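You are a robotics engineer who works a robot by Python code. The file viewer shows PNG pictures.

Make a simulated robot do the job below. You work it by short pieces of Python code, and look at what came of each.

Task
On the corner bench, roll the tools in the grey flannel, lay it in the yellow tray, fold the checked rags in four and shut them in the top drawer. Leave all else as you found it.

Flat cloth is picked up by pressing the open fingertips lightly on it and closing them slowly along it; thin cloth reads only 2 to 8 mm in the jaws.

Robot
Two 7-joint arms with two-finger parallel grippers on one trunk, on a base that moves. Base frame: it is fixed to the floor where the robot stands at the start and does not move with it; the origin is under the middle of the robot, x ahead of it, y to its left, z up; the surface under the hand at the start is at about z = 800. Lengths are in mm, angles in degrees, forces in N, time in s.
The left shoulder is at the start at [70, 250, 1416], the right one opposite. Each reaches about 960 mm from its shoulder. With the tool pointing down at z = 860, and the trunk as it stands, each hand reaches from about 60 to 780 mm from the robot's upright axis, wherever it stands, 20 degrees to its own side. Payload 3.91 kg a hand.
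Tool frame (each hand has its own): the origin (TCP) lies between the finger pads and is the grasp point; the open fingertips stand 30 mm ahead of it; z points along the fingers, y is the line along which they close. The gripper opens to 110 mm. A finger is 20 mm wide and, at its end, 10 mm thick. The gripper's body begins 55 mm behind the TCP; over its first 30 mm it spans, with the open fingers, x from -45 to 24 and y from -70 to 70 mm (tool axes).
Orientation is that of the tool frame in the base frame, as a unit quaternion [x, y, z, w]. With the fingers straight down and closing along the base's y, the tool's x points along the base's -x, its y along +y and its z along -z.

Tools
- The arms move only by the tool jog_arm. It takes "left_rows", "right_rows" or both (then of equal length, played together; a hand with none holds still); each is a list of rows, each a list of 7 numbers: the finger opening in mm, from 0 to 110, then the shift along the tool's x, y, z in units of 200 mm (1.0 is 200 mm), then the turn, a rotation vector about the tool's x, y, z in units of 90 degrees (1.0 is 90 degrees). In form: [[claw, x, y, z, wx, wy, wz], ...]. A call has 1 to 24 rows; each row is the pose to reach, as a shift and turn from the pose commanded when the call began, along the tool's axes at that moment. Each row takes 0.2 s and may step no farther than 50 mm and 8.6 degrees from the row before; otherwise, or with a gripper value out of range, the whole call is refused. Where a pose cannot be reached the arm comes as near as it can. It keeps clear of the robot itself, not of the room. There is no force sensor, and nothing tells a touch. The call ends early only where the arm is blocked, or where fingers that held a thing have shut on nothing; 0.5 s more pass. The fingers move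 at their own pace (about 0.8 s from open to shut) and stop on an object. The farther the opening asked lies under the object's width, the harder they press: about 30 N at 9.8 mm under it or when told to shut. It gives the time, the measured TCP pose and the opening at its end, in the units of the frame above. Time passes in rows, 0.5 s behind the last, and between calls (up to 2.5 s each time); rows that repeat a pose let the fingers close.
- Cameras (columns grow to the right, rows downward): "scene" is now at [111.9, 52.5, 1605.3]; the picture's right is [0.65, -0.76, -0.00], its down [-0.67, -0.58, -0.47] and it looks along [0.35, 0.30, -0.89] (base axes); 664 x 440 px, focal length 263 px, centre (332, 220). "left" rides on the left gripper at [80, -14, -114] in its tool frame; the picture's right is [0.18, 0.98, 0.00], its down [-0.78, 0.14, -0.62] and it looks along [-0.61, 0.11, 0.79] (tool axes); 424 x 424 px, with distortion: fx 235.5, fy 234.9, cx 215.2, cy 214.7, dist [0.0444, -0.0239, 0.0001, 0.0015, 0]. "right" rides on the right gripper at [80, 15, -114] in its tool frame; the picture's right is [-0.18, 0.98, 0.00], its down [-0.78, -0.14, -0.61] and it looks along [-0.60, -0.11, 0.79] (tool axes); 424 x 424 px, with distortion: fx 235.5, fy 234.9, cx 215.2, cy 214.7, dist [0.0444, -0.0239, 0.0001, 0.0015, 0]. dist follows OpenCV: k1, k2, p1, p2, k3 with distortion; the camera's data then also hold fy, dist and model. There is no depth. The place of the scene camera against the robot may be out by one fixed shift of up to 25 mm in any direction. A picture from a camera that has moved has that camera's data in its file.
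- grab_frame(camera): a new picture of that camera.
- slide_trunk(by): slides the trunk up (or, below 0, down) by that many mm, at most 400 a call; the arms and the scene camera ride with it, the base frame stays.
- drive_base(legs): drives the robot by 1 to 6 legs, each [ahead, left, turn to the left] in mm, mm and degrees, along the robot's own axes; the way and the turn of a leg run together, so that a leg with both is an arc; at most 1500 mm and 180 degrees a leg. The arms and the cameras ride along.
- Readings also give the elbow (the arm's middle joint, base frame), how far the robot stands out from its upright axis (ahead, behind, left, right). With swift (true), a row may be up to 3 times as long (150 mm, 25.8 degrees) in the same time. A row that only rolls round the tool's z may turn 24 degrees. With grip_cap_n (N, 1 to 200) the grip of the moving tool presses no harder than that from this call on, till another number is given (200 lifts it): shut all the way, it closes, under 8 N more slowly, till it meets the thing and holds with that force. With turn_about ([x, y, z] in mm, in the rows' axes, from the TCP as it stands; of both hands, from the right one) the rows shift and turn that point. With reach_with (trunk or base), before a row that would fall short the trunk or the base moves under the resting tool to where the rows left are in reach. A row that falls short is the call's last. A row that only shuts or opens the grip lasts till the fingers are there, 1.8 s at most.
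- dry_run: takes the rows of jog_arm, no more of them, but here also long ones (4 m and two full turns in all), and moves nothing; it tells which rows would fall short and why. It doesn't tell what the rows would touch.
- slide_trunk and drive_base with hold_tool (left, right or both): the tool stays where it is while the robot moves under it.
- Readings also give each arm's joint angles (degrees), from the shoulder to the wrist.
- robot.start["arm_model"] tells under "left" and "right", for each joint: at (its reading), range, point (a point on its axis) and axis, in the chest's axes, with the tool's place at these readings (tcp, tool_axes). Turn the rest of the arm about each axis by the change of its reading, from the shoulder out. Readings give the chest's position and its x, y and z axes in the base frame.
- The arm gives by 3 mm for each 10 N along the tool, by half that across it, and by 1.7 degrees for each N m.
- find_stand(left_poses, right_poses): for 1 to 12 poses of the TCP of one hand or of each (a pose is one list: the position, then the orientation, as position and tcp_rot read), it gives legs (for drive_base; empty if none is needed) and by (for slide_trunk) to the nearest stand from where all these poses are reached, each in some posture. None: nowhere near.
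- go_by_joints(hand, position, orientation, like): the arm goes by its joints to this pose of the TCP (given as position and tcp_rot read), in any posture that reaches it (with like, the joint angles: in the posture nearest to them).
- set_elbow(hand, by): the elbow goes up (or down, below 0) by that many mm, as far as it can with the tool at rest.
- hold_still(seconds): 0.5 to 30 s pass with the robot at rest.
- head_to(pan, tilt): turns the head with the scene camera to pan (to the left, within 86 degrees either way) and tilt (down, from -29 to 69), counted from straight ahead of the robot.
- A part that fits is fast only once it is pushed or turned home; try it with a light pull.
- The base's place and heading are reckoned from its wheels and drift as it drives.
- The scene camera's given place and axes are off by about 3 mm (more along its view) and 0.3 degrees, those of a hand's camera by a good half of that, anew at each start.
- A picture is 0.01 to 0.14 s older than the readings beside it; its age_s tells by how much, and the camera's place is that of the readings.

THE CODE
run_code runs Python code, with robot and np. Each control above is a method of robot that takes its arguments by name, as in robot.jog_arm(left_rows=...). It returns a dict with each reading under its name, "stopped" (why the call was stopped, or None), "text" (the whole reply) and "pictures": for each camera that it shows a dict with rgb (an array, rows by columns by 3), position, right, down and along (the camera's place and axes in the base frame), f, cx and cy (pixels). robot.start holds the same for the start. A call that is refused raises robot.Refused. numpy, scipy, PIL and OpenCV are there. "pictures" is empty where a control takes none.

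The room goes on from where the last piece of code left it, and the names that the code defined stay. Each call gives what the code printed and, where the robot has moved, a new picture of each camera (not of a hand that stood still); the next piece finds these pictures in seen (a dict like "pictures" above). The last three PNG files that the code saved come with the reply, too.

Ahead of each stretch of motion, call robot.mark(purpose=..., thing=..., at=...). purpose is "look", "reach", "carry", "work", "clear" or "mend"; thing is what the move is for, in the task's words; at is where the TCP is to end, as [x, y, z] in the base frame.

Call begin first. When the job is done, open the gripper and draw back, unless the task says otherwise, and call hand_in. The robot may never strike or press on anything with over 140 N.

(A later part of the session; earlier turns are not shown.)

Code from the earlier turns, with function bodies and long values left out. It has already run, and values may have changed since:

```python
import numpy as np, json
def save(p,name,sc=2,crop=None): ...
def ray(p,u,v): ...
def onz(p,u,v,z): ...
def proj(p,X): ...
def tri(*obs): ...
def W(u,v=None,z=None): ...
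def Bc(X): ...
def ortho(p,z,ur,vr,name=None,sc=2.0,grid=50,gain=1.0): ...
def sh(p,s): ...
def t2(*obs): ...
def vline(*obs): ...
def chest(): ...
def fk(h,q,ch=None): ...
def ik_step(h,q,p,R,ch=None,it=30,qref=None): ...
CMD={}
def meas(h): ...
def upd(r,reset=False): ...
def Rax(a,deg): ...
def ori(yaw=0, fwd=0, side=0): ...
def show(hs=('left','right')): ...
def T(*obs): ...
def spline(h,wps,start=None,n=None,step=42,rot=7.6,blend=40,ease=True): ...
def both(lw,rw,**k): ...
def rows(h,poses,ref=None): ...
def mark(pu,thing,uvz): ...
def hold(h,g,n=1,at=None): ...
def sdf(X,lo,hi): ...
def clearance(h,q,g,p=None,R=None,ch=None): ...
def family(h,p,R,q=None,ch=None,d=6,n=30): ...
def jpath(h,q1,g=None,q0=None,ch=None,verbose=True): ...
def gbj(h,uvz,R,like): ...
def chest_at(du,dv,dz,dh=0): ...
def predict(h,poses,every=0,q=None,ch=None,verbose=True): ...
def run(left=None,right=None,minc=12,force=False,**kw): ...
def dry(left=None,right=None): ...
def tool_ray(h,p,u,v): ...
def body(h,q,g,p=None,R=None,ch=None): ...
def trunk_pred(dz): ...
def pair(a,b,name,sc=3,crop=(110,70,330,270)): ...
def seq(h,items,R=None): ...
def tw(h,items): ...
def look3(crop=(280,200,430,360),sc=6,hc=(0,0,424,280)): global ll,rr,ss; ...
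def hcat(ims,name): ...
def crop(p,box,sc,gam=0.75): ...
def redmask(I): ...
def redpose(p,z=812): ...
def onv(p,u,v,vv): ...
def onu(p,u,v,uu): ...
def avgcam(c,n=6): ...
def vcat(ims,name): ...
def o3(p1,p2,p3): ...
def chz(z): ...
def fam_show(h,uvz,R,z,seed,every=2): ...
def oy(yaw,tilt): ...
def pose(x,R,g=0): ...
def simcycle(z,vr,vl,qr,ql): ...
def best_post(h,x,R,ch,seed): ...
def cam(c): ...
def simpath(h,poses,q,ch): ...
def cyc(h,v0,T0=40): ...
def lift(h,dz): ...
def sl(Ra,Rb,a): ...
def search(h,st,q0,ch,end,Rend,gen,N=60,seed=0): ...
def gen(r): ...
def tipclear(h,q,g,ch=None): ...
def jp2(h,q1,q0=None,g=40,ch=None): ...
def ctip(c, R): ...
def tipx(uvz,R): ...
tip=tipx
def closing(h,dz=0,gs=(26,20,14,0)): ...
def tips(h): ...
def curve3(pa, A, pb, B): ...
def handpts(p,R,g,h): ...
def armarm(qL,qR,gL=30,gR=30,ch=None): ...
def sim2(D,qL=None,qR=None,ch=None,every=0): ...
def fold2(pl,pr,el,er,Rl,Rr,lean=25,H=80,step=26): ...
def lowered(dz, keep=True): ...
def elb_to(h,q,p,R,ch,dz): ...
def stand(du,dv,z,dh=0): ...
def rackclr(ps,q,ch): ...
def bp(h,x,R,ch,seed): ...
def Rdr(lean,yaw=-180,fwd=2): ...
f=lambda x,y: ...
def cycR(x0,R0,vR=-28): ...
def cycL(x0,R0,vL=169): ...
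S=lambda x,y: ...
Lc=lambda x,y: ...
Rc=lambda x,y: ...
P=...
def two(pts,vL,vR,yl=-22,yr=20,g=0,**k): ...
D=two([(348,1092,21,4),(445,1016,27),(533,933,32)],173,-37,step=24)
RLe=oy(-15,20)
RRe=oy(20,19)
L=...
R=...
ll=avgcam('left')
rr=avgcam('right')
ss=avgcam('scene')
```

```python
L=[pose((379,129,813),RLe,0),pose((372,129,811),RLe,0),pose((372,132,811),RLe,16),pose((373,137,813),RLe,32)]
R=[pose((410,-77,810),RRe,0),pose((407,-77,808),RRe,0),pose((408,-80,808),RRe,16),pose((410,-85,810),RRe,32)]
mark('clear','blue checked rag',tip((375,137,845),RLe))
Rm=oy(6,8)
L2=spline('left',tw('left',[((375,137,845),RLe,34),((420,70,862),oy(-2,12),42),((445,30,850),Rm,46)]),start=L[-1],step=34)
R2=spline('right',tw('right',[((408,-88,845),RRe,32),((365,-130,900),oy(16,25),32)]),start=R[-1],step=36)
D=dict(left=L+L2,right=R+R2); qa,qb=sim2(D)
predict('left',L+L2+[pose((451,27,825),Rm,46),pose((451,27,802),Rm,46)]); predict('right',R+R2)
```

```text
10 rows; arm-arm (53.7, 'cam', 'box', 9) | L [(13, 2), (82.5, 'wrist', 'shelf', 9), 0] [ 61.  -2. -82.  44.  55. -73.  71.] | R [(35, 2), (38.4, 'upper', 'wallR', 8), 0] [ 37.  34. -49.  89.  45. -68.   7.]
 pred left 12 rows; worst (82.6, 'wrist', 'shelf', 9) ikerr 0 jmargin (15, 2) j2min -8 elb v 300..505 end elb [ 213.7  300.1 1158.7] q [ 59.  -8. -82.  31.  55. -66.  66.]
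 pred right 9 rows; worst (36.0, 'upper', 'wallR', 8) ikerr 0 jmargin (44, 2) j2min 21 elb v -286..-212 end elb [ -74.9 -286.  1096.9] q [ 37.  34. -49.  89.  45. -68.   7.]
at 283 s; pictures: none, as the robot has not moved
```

```python
Rm=oy(4,12)
L2=spline('left',tw('left',[((375,137,845),RLe,34),((405,80,868),oy(-3,14),42),((432,35,862),Rm,46)]),start=L[-1],step=34)
R2=spline('right',tw('right',[((408,-88,845),RRe,32),((365,-125,900),oy(16,25),32)]),start=R[-1],step=36)
D=dict(left=L+L2,right=R+R2); sim2(D); run(force=True,**D)
ll=avgcam('left'); rr=avgcam('right'); ss=avgcam('scene'); pair(ll,rr,'p.png',2,(0,0,424,260))
hcat([ortho(ll,805,(330,580),(-140,210),sc=2.5,grid=20),ortho(ss,804,(330,580),(-140,210),sc=2.5,grid=20,gain=1.2)],'b.png')
```

```text
10 rows; arm-arm (52.2, 'box', 'body', 9) | L [(17, 2), (82.7, 'body', 'bench', 1), 0] [ 61.   2. -83.  55.  51. -74.  76.] | R [(35, 2), (40.2, 'upper', 'wallR', 8), 0] [ 37.  34. -49.  89.  45. -68.   8.]
 pred left 10 rows; worst (82.7, 'body', 'bench', 1) ikerr 0 jmargin (25, 2) j2min 2 elb v 362..505 end elb [ 243.2  362.  1166.9] q [ 61.   2. -83.  56.  51. -75.  77.]
 pred right 9 rows; worst (37.9, 'upper', 'wallR', 8) ikerr 0 jmargin (44, 2) j2min 21 elb v -284..-212 end elb [ -73.7 -284.1 1095.7] q [ 37.  34. -49.  90.  45. -68.   8.]
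dry: every row is in reach
left tcp [425.6  34.  891.4] err [-0.2 -0.6  0.1] w 45.4 elb [ 241.2  365.8 1165. ] q [ 60.3   2.1 -82.7  55.8  49.8 -75.1  76.6]
right tcp [ 351.7 -128.8  928. ] err [-1.1 -0.3  0.8] w 32.0 elb [ -74.3 -282.9 1099.1] q [ 37.   34.4 -49.4  90.   45.  -68.1   8.3]
chest [-222.   235.9 1360.8] t 285.9 stopped None
at 286 s; pictures: scene, right, left, p.png, b.png
```

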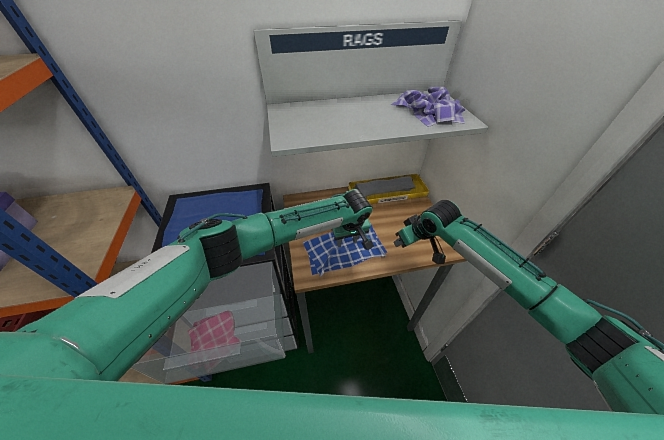

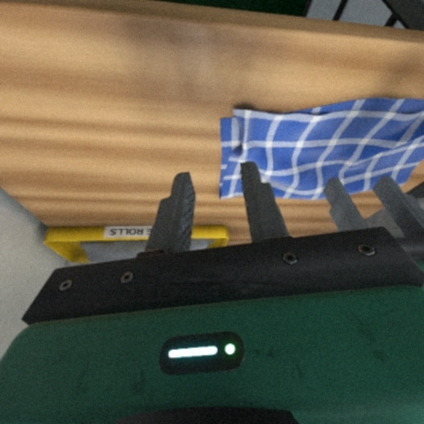

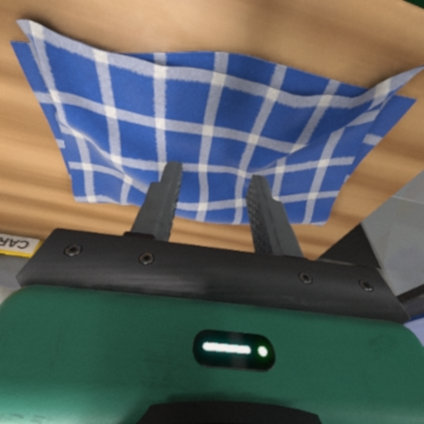

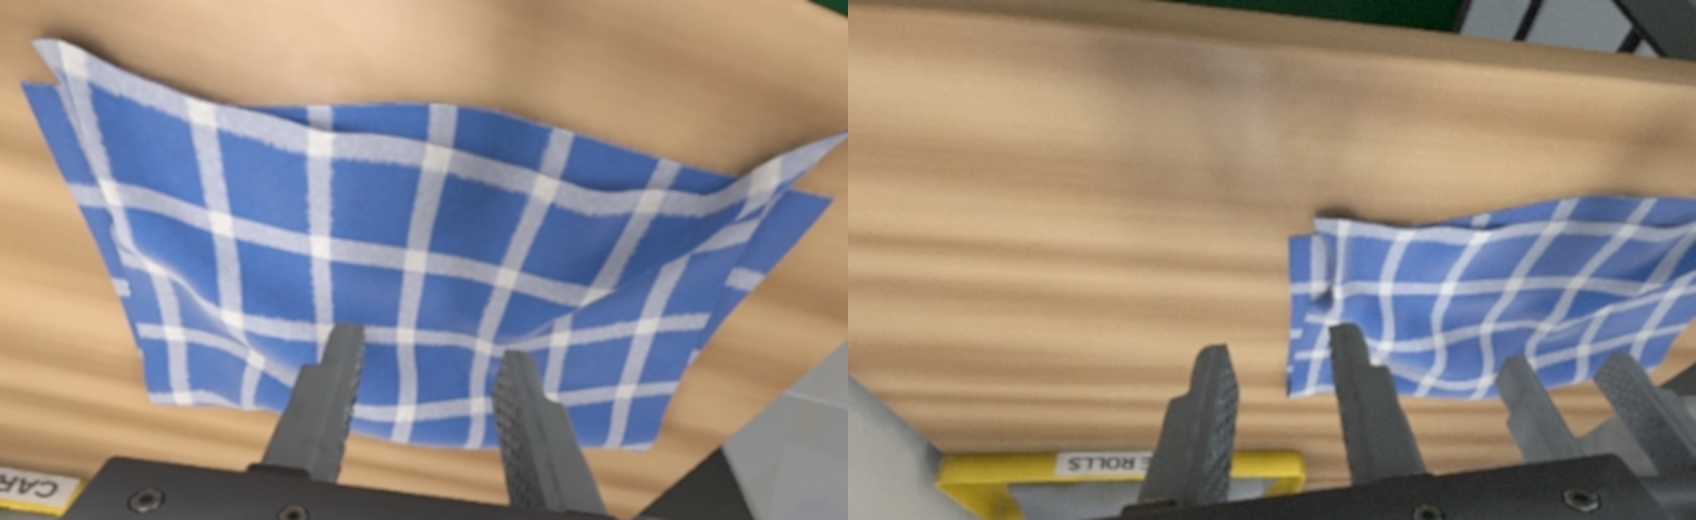

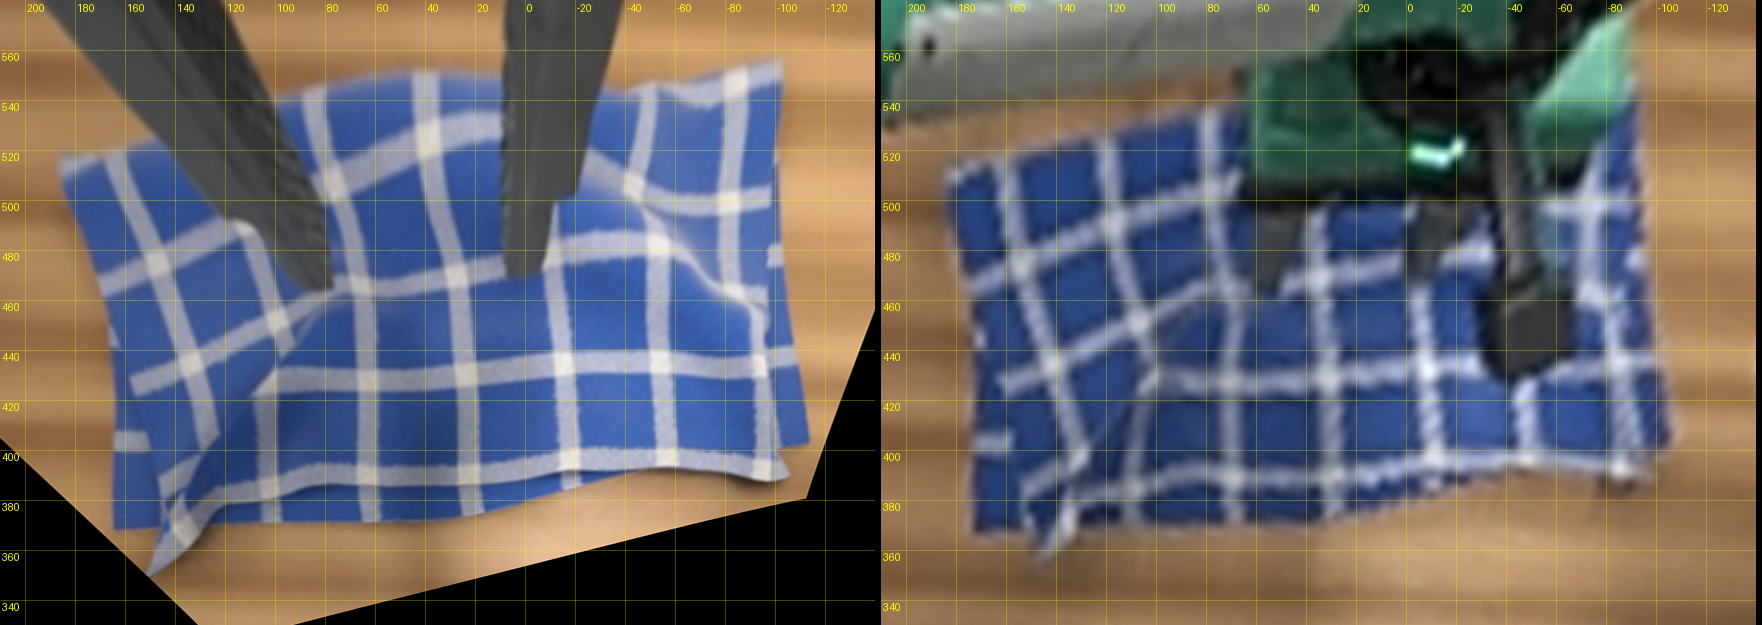

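```python
Rm=oy(4,9); cm=np.array((439,29.3,801.6)); pm=ctip(cm,Rm); print(pm)
mark('reach','blue checked rag',tip(pm,Rm))
run(left=[pose(pm+(-7,3,38),oy(4,10.5),46),pose(pm+(-2,1,20),Rm,46),pose(pm+(0,0,8),Rm,46),pose(pm,Rm,46)],force=True)
a=crop(cam('left'),(100,60,330,240),3.5,1.0)
e=Bc(meas('left')[0]-CMD['left'][0])[2]
if 1.5<e<5.5:
    mark('work','blue checked rag',tip(pm+(-50,30,170),Rm))
    run(left=closing('left',0,(37,28,19,10,0)),grip_cap_n=30,force=True)
hcat([a,crop(cam('left'),(100,60,330,240),3.5,1.0)],'a.png'); crop(cam('right'),(200,60,424,240),4,1.0).save('b.png')
```

```text
[448.9  30.  803.2]
 pred left 4 rows; worst (83.4, 'body', 'bench', 3) ikerr 0 jmargin (17, 2) j2min -6 elb v 313..345 end elb [ 217.2  313.2 1154. ] q [ 58.  -6. -82.  36.  53. -67.  66.]
dry: every row is in reach
left tcp [444.   29.5 834.9] err [-0.2 -0.1  2.1] w 45.4 elb [ 218.8  318.1 1155.9] q [ 58.5  -5.3 -82.9  36.2  54.  -66.7  66.6]
chest [-222.5  236.  1360.6] t 287.1 stopped None
 pred left 5 rows; worst (83.4, 'body', 'bench', 0) ikerr 0 jmargin (17, 2) j2min -6 elb v 313..313 end elb [ 217.6  312.5 1155.7] q [ 58.  -6. -83.  35.  54. -66.  66.]
dry: every row is in reach
left tcp [443.7  29.2 834.9] err [-0.5 -0.5  2.1] w 2.2 elb [ 218.5  317.1 1156. ] q [ 58.5  -5.4 -82.8  35.9  54.1 -66.6  66.2]
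chest [-222.7  236.1 1360.6] t 289.5 stopped None
at 290 s; pictures: scene, left, a.png, b.png
```

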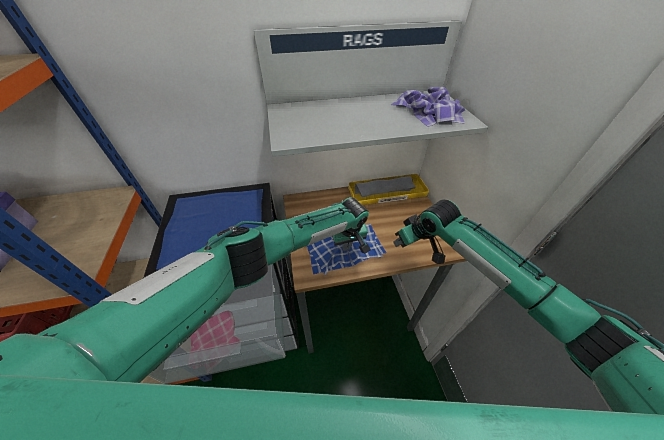

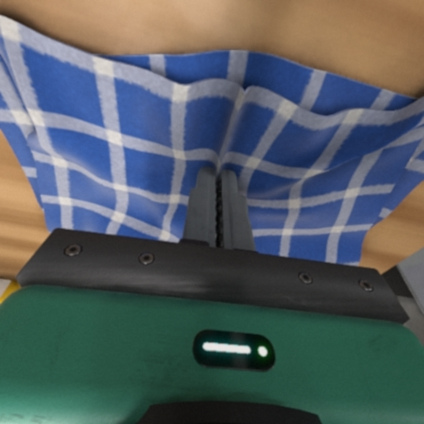

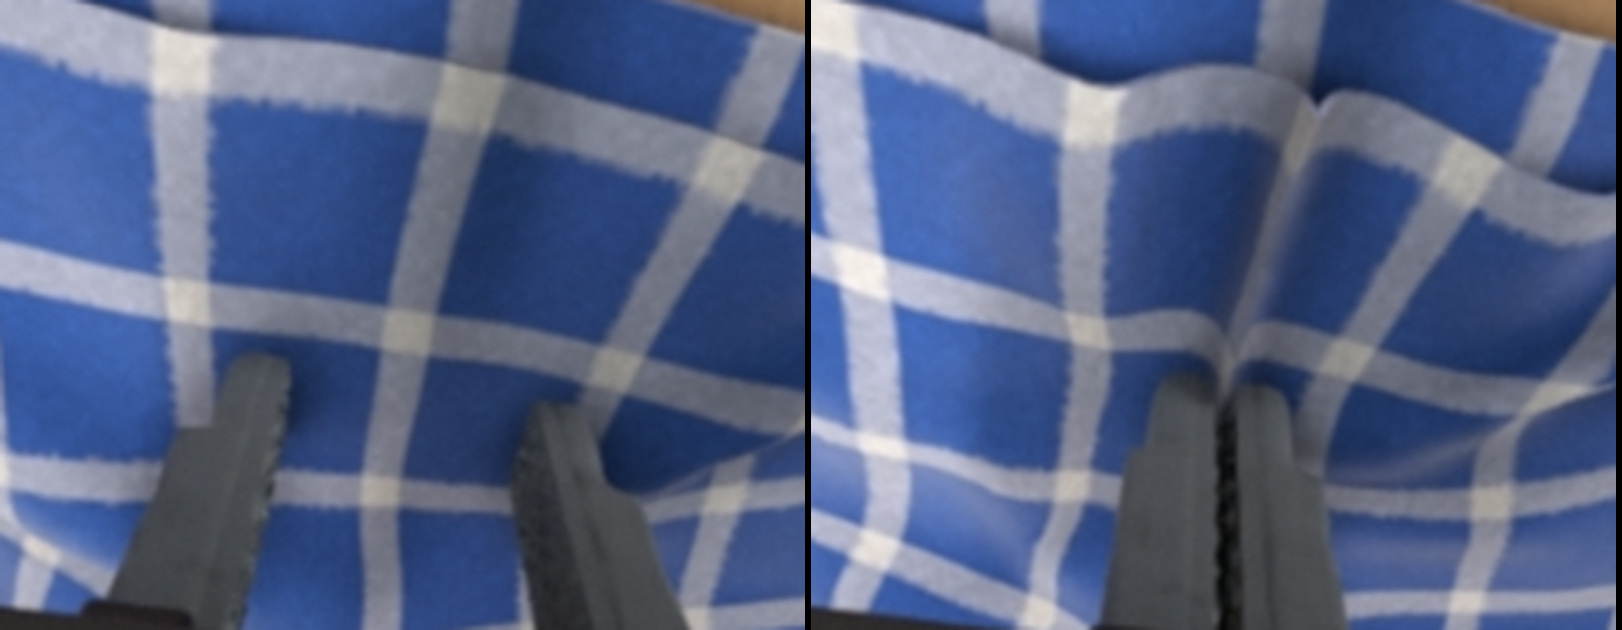

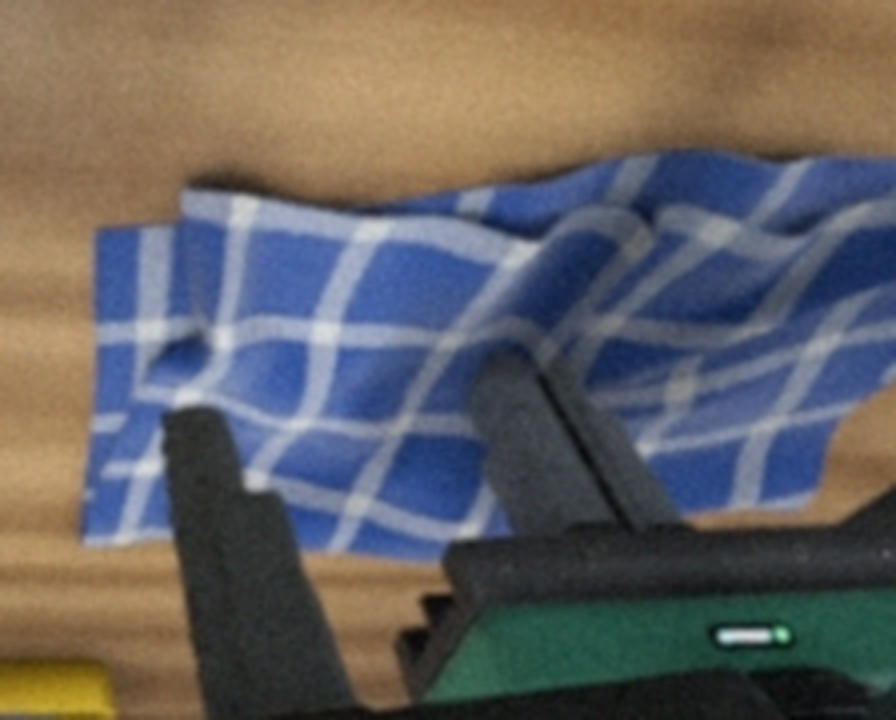

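```python
mark('mend','blue checked rag',tip(pm,Rm))
Rm2=oy(4,5); cm2=np.array((438,29.3,797.2)); pm2=ctip(cm2,Rm2)
L=[pose(pm,Rm,16),pose(pm,Rm,32),pose(pm,Rm,48),pose(pm2,Rm2,48),pose(pm2,Rm2,48)]
run(left=L,force=True)
a=crop(cam('left'),(100,20,330,240),3.5,1.0)
run(left=closing('left',0,(40,32,24,16,0)),grip_cap_n=30,force=True)
hcat([a,crop(cam('left'),(100,20,330,240),3.5,1.0)],'a.png'); crop(cam('right'),(200,60,424,240),4,1.0).save('b.png')
```

```text
pred left 5 rows; worst (80.7, 'body', 'bench', 3) ikerr 0 jmargin (15, 2) j2min -8 elb v 294..312 end elb [ 210.8  294.4 1159.6] q [ 59.  -8. -81.  28.  58. -67.  60.]
dry: every row is in reach
left tcp [445.9  28.8 834.2] err [ 0.6 -1.   6.2] w 47.0 elb [ 213.6  301.9 1160. ] q [ 58.8  -7.7 -80.5  29.9  57.3 -67.2  60.7]
chest [-223.5  236.6 1360.8] t 291.5 stopped None
 pred left 5 rows; worst (80.7, 'body', 'bench', 0) ikerr 0 jmargin (14, 2) j2min -9 elb v 294..294 end elb [ 209.5  294.5 1159.3] q [ 59.  -9. -80.  28.  58. -67.  60.]
dry: every row is in reach
left tcp [445.5  27.7 834.3] err [ 0.1 -2.1  6.3] w 8.6 elb [ 213.6  301.9 1160. ] q [ 58.8  -7.8 -80.2  29.7  57.5 -67.2  60.2]
chest [-223.7  236.1 1360.6] t 302.4 stopped None
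at 302 s; pictures: scene, left, a.png, b.png
```

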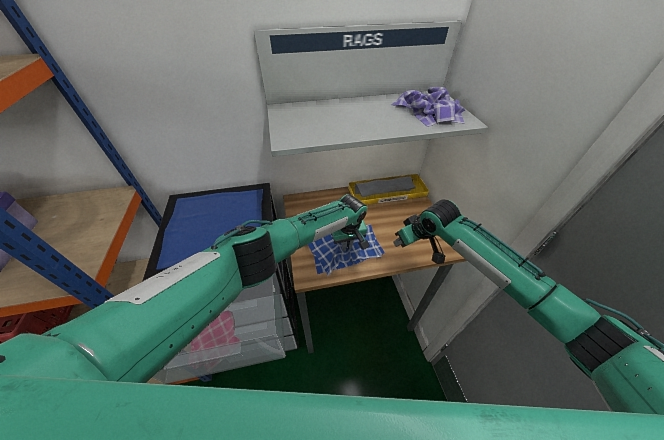

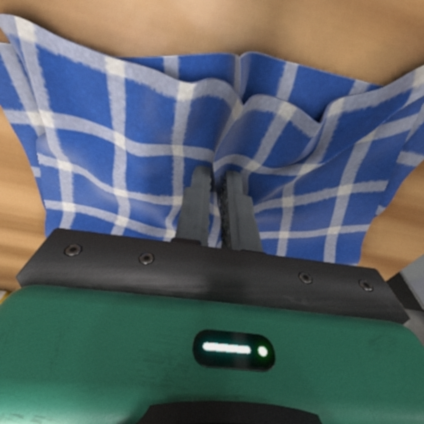

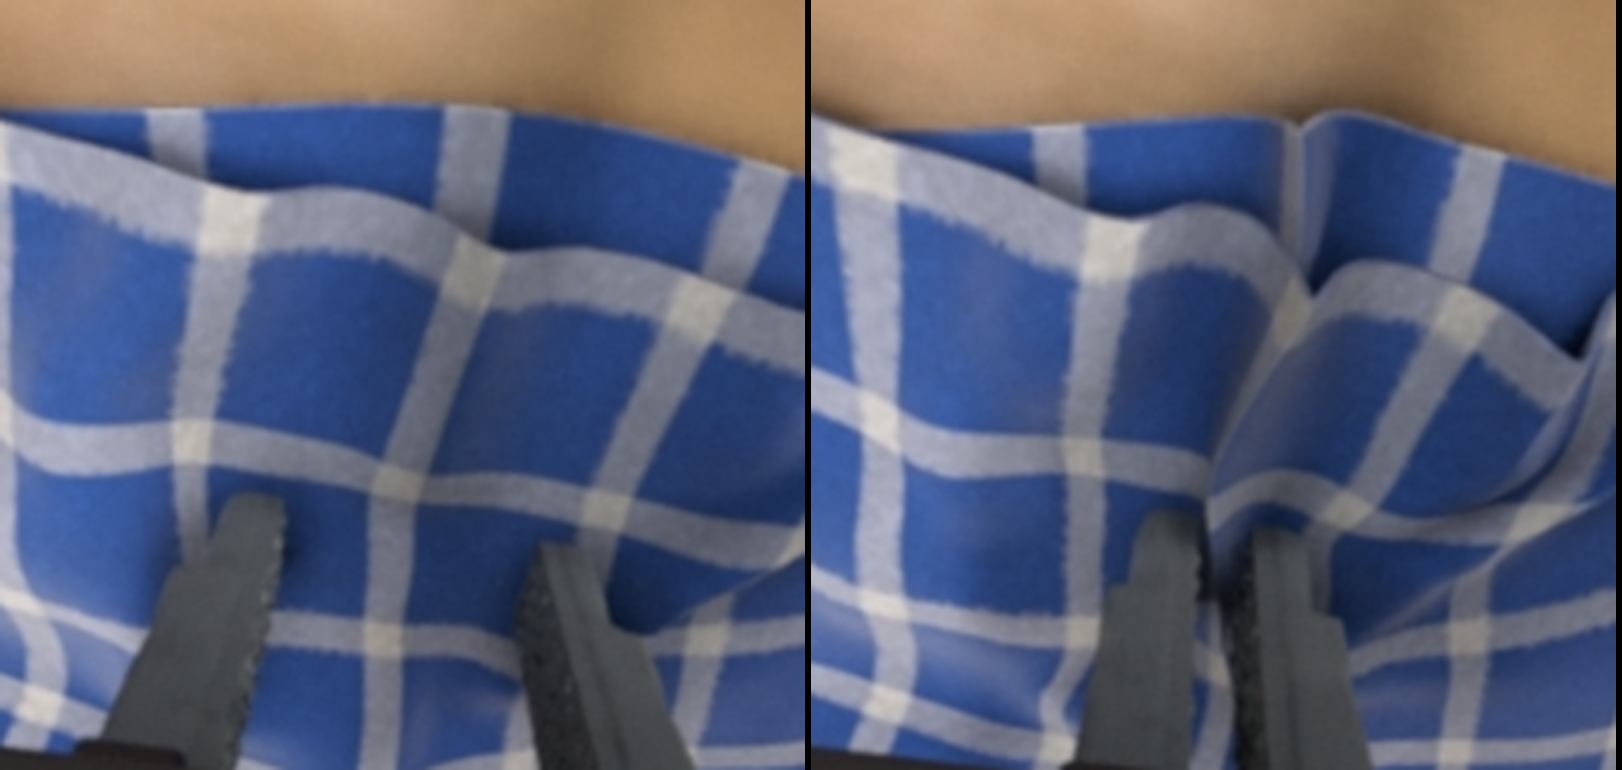

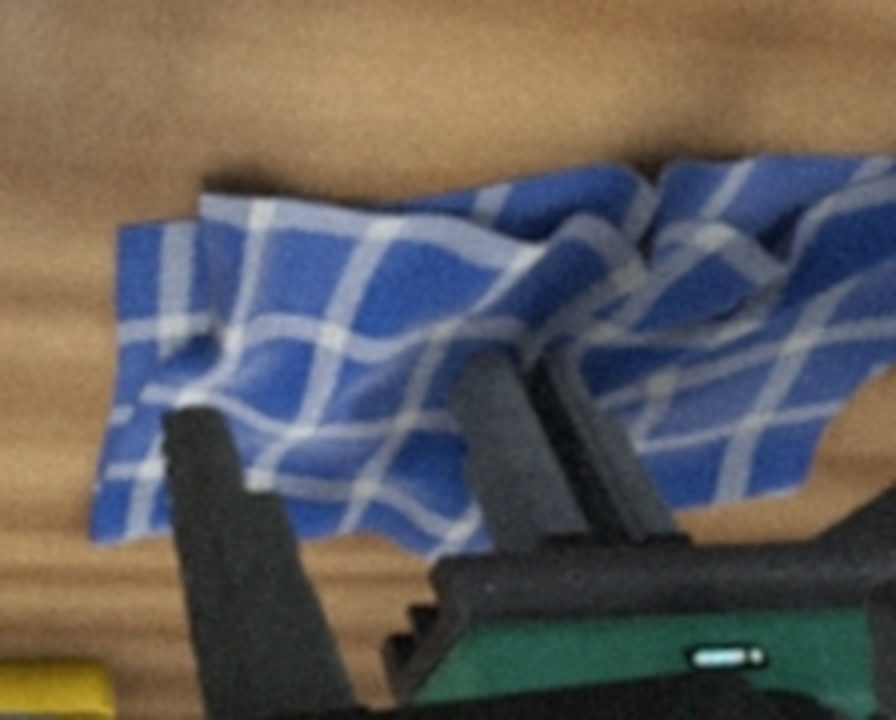

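```python
run(left=[pose(pm2+(0,0,3),Rm2,0),pose(pm2+(0,0,5.5),Rm2,0)],grip_cap_n=30,force=True)
hcat([crop(cam('left'),(100,20,330,240),3.5,1.0),crop(cam('left'),(190,140,250,230),8.5,0.8)],'a.png')
```

```text
pred left 2 rows; worst (83.7, 'body', 'bench', 0) ikerr 0 jmargin (15, 2) j2min -8 elb v 297..299 end elb [ 212.6  299.  1160.1] q [ 59.  -8. -80.  30.  58. -67.  60.]
dry: every row is in reach
left tcp [445.5  28.6 834.7] err [ 0.2 -1.2  1.2] w 4.2 elb [ 214.2  304.7 1160. ] q [ 58.8  -7.4 -80.1  30.6  57.2 -67.6  61.1]
chest [-222.5  235.7 1360.6] t 303.4 stopped None
at 303 s; pictures: scene, left, a.png
```

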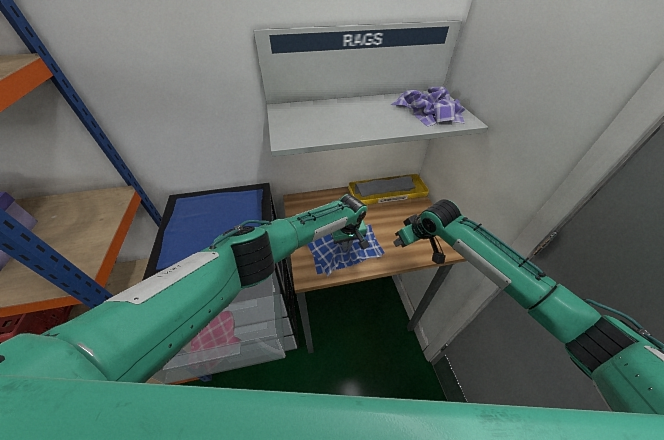

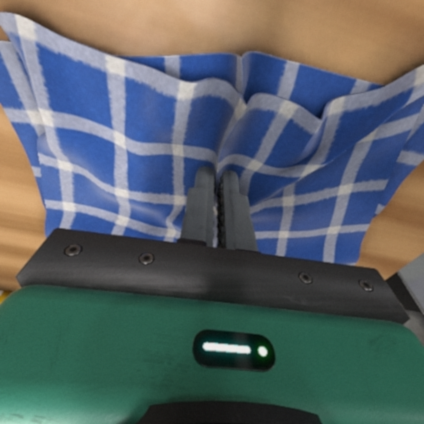

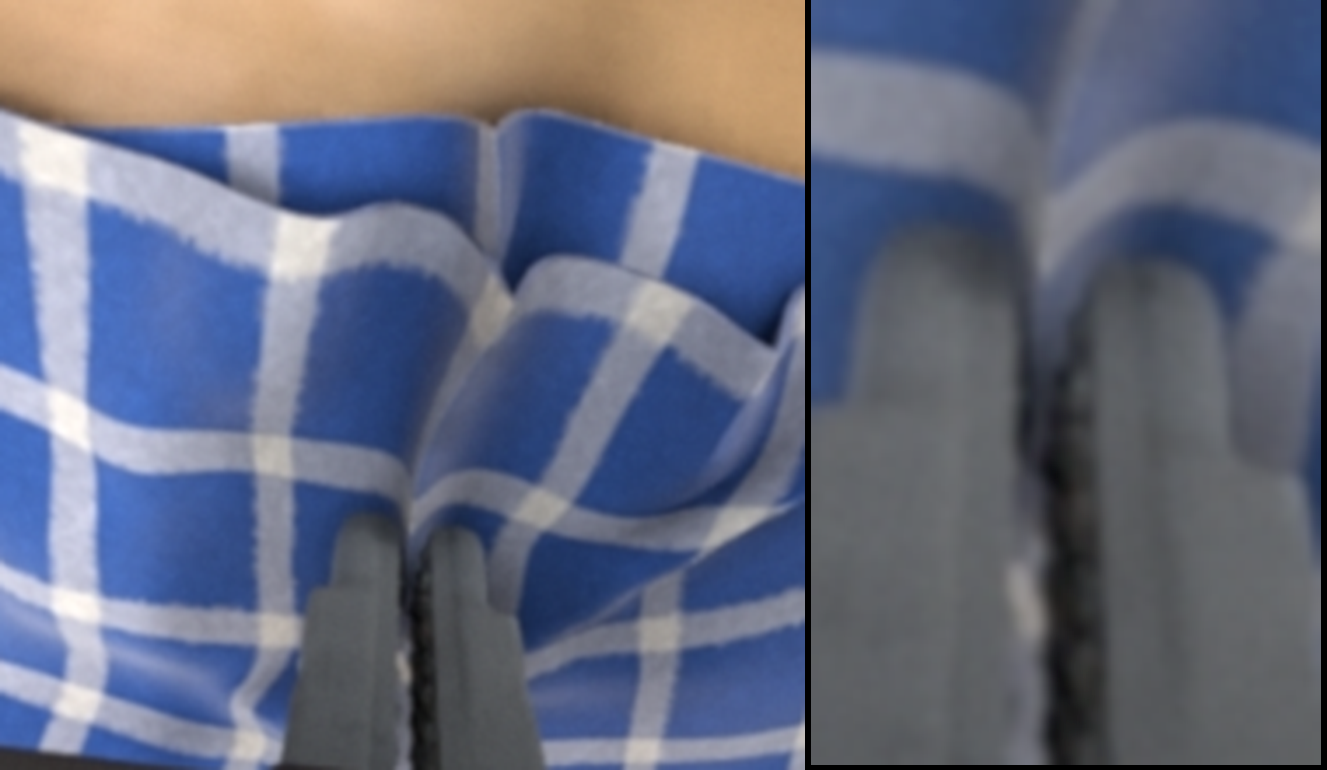

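```python
mark('work','blue checked rag',tip(pm2+(-60,40,180),Rm2))
run(left=spline('left',tw('left',[(pm2+(-2,1,42),Rm2,0)]),step=16),force=True)
hcat([crop(cam('left'),(0,0,424,260),2,1.0),crop(cam('right'),(200,60,424,240),3,1.0)],'a.png')
```

```text
pred left 4 rows; worst (82.6, 'wrist', 'shelf', 3) ikerr 0 jmargin (17, 2) j2min -6 elb v 306..326 end elb [ 231.2  326.5 1167.6] q [ 60.  -3. -80.  41.  57. -73.  65.]
dry: every row is in reach
left tcp [442.5  29.9 870.2] err [-0.8 -0.9  0.2] w 3.8 elb [ 230.6  332.  1166. ] q [ 60.1  -3.  -79.4  41.1  56.4 -72.9  65.7]
chest [-221.8  235.7 1360.6] t 304.7 stopped None
at 305 s; pictures: scene, left, a.png
```

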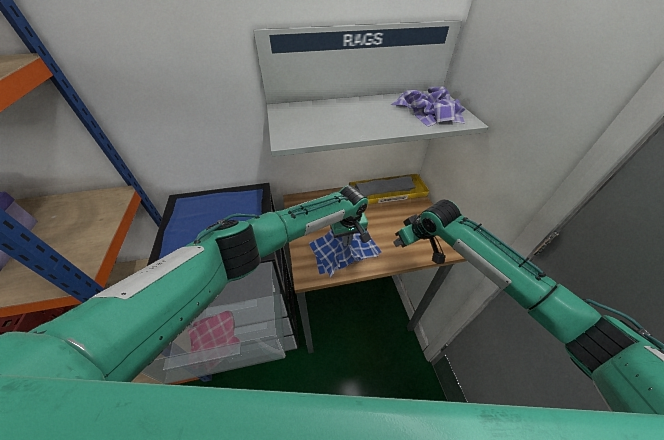

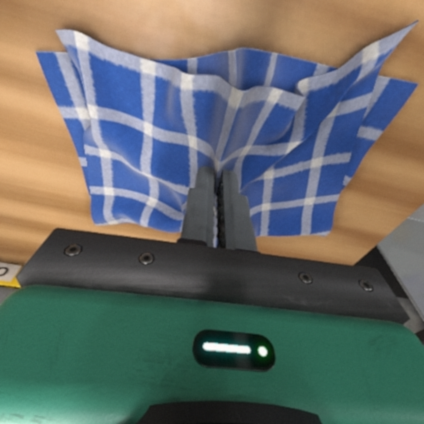

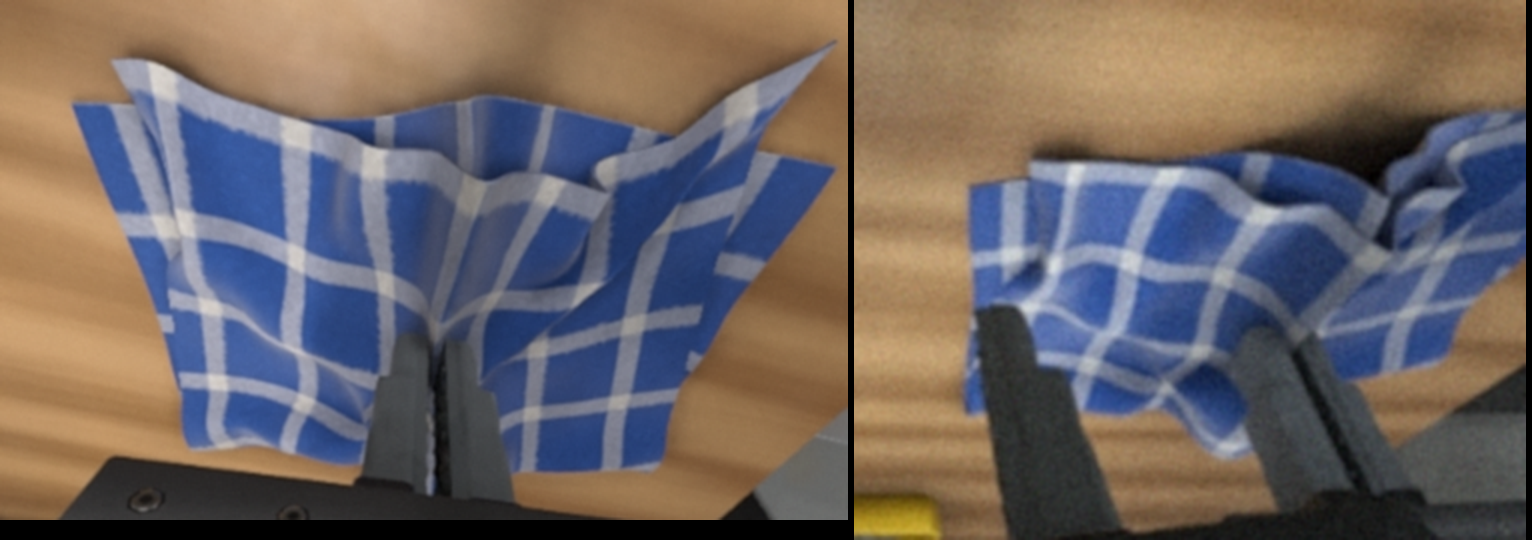

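```python
def Rb(lean,fwd=0,yaw=0): return ori(yaw,fwd,lean)
w1=[(pm2+(-12,6,110),oy(3,4),0),((385,75,985),Rb(0,3),0)]
w2=[((320,200,1040),Rb(-4,1),0),((306,325,1030),Rb(-10),0),((305,325,900),Rb(-18),0),((305,323,835),Rb(-20),0)]
w3=[((305,328,810),Rb(-20),0),((305,360,777),Rb(-20),0),((305,436,712),Rb(-20),0),((305,456,690),Rb(-20),0),((305,462,680),Rb(-20),0)]
p1=spline('left',tw('left',w1),step=26); p2=spline('left',tw('left',w2),start=p1[-1],step=36); p3=spline('left',tw('left',w3),start=p2[-1],step=20)
c,e,q=predict('left',p1); c,e,q=predict('left',p2,q=q,every=2); predict('left',p3,q=q,every=2)
run(left=p1,force=True)
look3((270,170,430,300),7,(0,0,424,300))
```

```text
pred left 8 rows; worst (37.4, 'wrist', 'shelf', 3) ikerr 0 jmargin (21, 2) j2min -2 elb v 336..431 end elb [ 272.1  431.4 1199.4] q [ 65.  13. -76.  79.  62. -92.  77.]
  left 1 tcp [ 360.6  120.4 1034.6] elb [ 271.6  485.3 1198.6] q [ 64.  21. -74.  91.  64. -94.  80.] (88.2, 'wrist', 'shelf')
  left 3 tcp [ 332.3  177.2 1058.8] elb [ 262.6  549.  1202.2] q [ 62.  30. -72. 103.  67. -95.  83.] (117.7, 'wrist', 'shelf')
  left 5 tcp [ 315.5  239.8 1066.9] elb [ 239.5  618.2 1207.4] q [ 60.  40. -69. 113.  69. -93.  82.] (85.7, 'upper', 'rack')
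  left 7 tcp [ 308.6  305.6 1059.8] elb [ 200.8  688.4 1218.4] q [ 55.  51. -66. 118.  71. -87.  77.] (73.2, 'upper', 'rack')
  left 9 tcp [ 305.7  331.6 1014.6] elb [ 170.7  718.7 1212.2] q [ 49.  56. -66. 117.  70. -78.  71.] (94.7, 'upper', 'rack')
  left 11 tcp [305.2 333.6 946.6] elb [ 153.3  722.  1189.9] q [ 43.  56. -68. 112.  66. -67.  67.] (104.8, 'body', 'cab')
  left 13 tcp [305.  333.5 878.5] elb [ 142.7  713.7 1164.4] q [ 38.  53. -70. 105.  64. -58.  62.] (52.8, 'body', 'cab')
 pred left 15 rows; worst (48.4, 'body', 'cab', 14) ikerr 0 jmargin (20, 6) j2min 16 elb v 452..722 end elb [ 140.8  710.6 1158.2] q [ 37.  52. -70. 103.  64. -56.  61.]
  left 1 tcp [305.  342.5 834.7] elb [ 135.8  708.8 1150.4] q [ 35.  52. -71. 100.  64. -53.  59.] (34.0, 'body', 'drR')
  left 3 tcp [305.  369.1 807. ] elb [ 126.5  716.3 1149.6] q [ 33.  53. -71.  96.  65. -49.  54.] (40.3, 'cam', 'drF')
  left 5 tcp [305.  397.9 781.5] elb [ 118.   723.2 1149.5] q [ 31.  54. -72.  92.  68. -45.  49.] (25.6, 'cam', 'drF')
  left 7 tcp [305.  427.2 756.5] elb [ 110.6  727.9 1148.2] q [ 29.  54. -72.  88.  72. -42.  43.] (21.0, 'cam', 'drF')
  left 9 tcp [305.  455.3 730.2] elb [ 104.4  728.9 1143.6] q [ 27.  54. -72.  83.  76. -39.  35.] (21.0, 'cam', 'drF')
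  left 11 tcp [305.  472.3 708.2] elb [ 100.8  725.1 1136. ] q [ 26.  53. -72.  79.  80. -37.  30.] (21.0, 'cam', 'drF')
 pred left 12 rows; worst (21.0, 'cam', 'drF', 7) ikerr 0 jmargin (42, 4) j2min 52 elb v 709..729 end elb [ 100.8  725.1 1136. ] q [ 26.  53. -72.  79.  80. -37.  30.]
 pred left 8 rows; worst (37.4, 'wrist', 'shelf', 3) ikerr 0 jmargin (21, 2) j2min -2 elb v 336..431 end elb [ 272.1  431.4 1199.4] q [ 65.  13. -76.  79.  62. -92.  77.]
dry: every row is in reach
left tcp [ 382.2   75.4 1015.9] err [-1.2  0.4  0.9] w 3.8 elb [ 273.   435.9 1203.9] q [ 65.9  13.  -77.3  79.1  62.4 -91.3  78.3]
chest [-221.9  236.2 1360.4] t 306.6 stopped None
at 307 s; pictures: scene, left, p.png, s0.png
```

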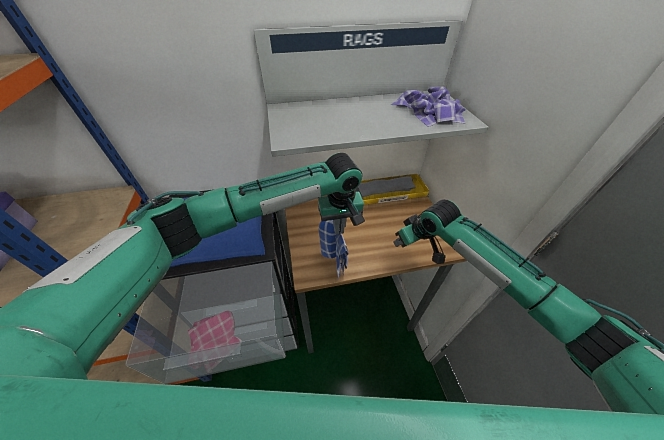

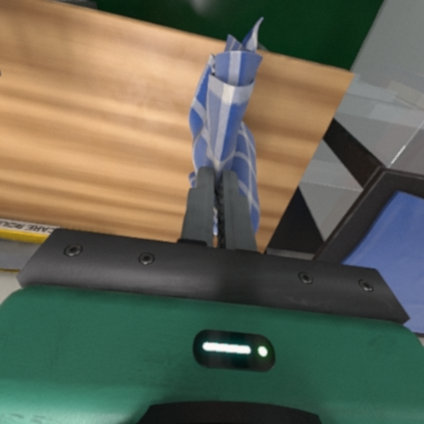

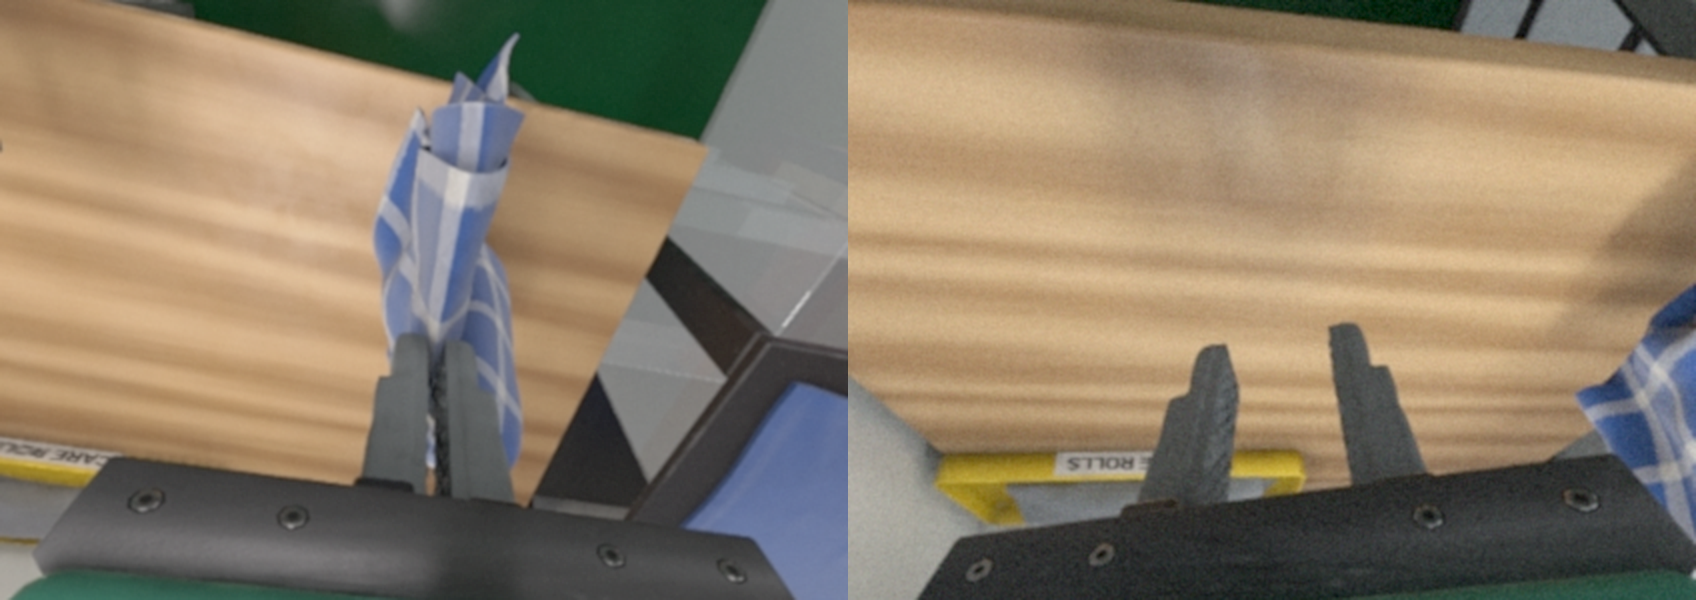

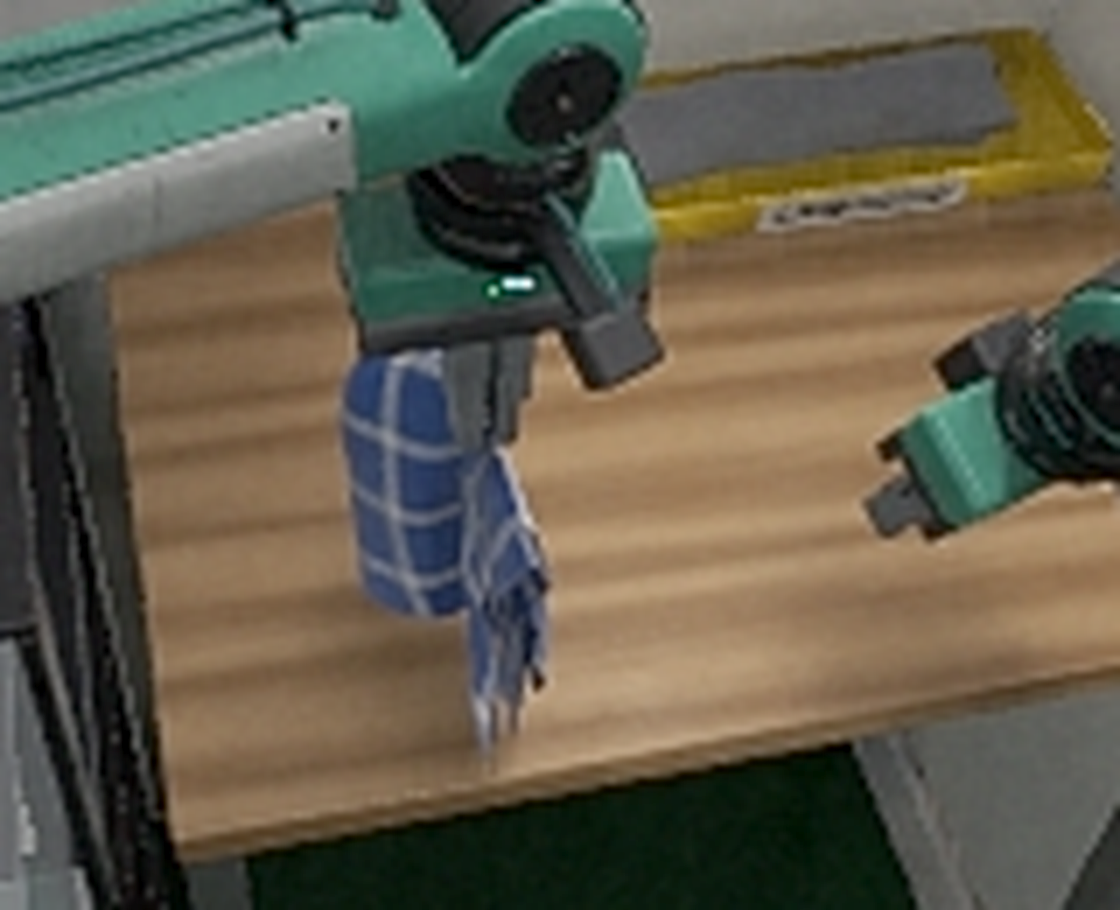

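```python
w2=[((320,200,1040),Rb(-4,1),0),((306,325,1030),Rb(-10),0),((306,330,900),Rb(-18),0),((308,328,838),Rb(-20),0)]
mark('carry','blue checked rag',tip((309,462,680),Rb(-20)))
run(left=spline('left',tw('left',w2),step=34))
look3((150,225,350,395),6,(0,0,424,300))
```

```text
pred left 15 rows; worst (45.9, 'body', 'cab', 14) ikerr 0 jmargin (21, 6) j2min 16 elb v 452..725 end elb [ 144.   714.  1165.4] q [ 38.  53. -72. 103.  65. -55.  61.]
dry: every row is in reach
left tcp [307.2 337.8 867. ] err [-0.8 -0.5  0.8] w 3.8 elb [ 144.3  716.5 1163.9] q [ 38.5  53.2 -72.1 103.3  64.7 -55.4  61.4]
chest [-222.5  238.  1359.9] t 311.1 stopped None
at 311 s; pictures: scene, left, p.png, s0.png
```

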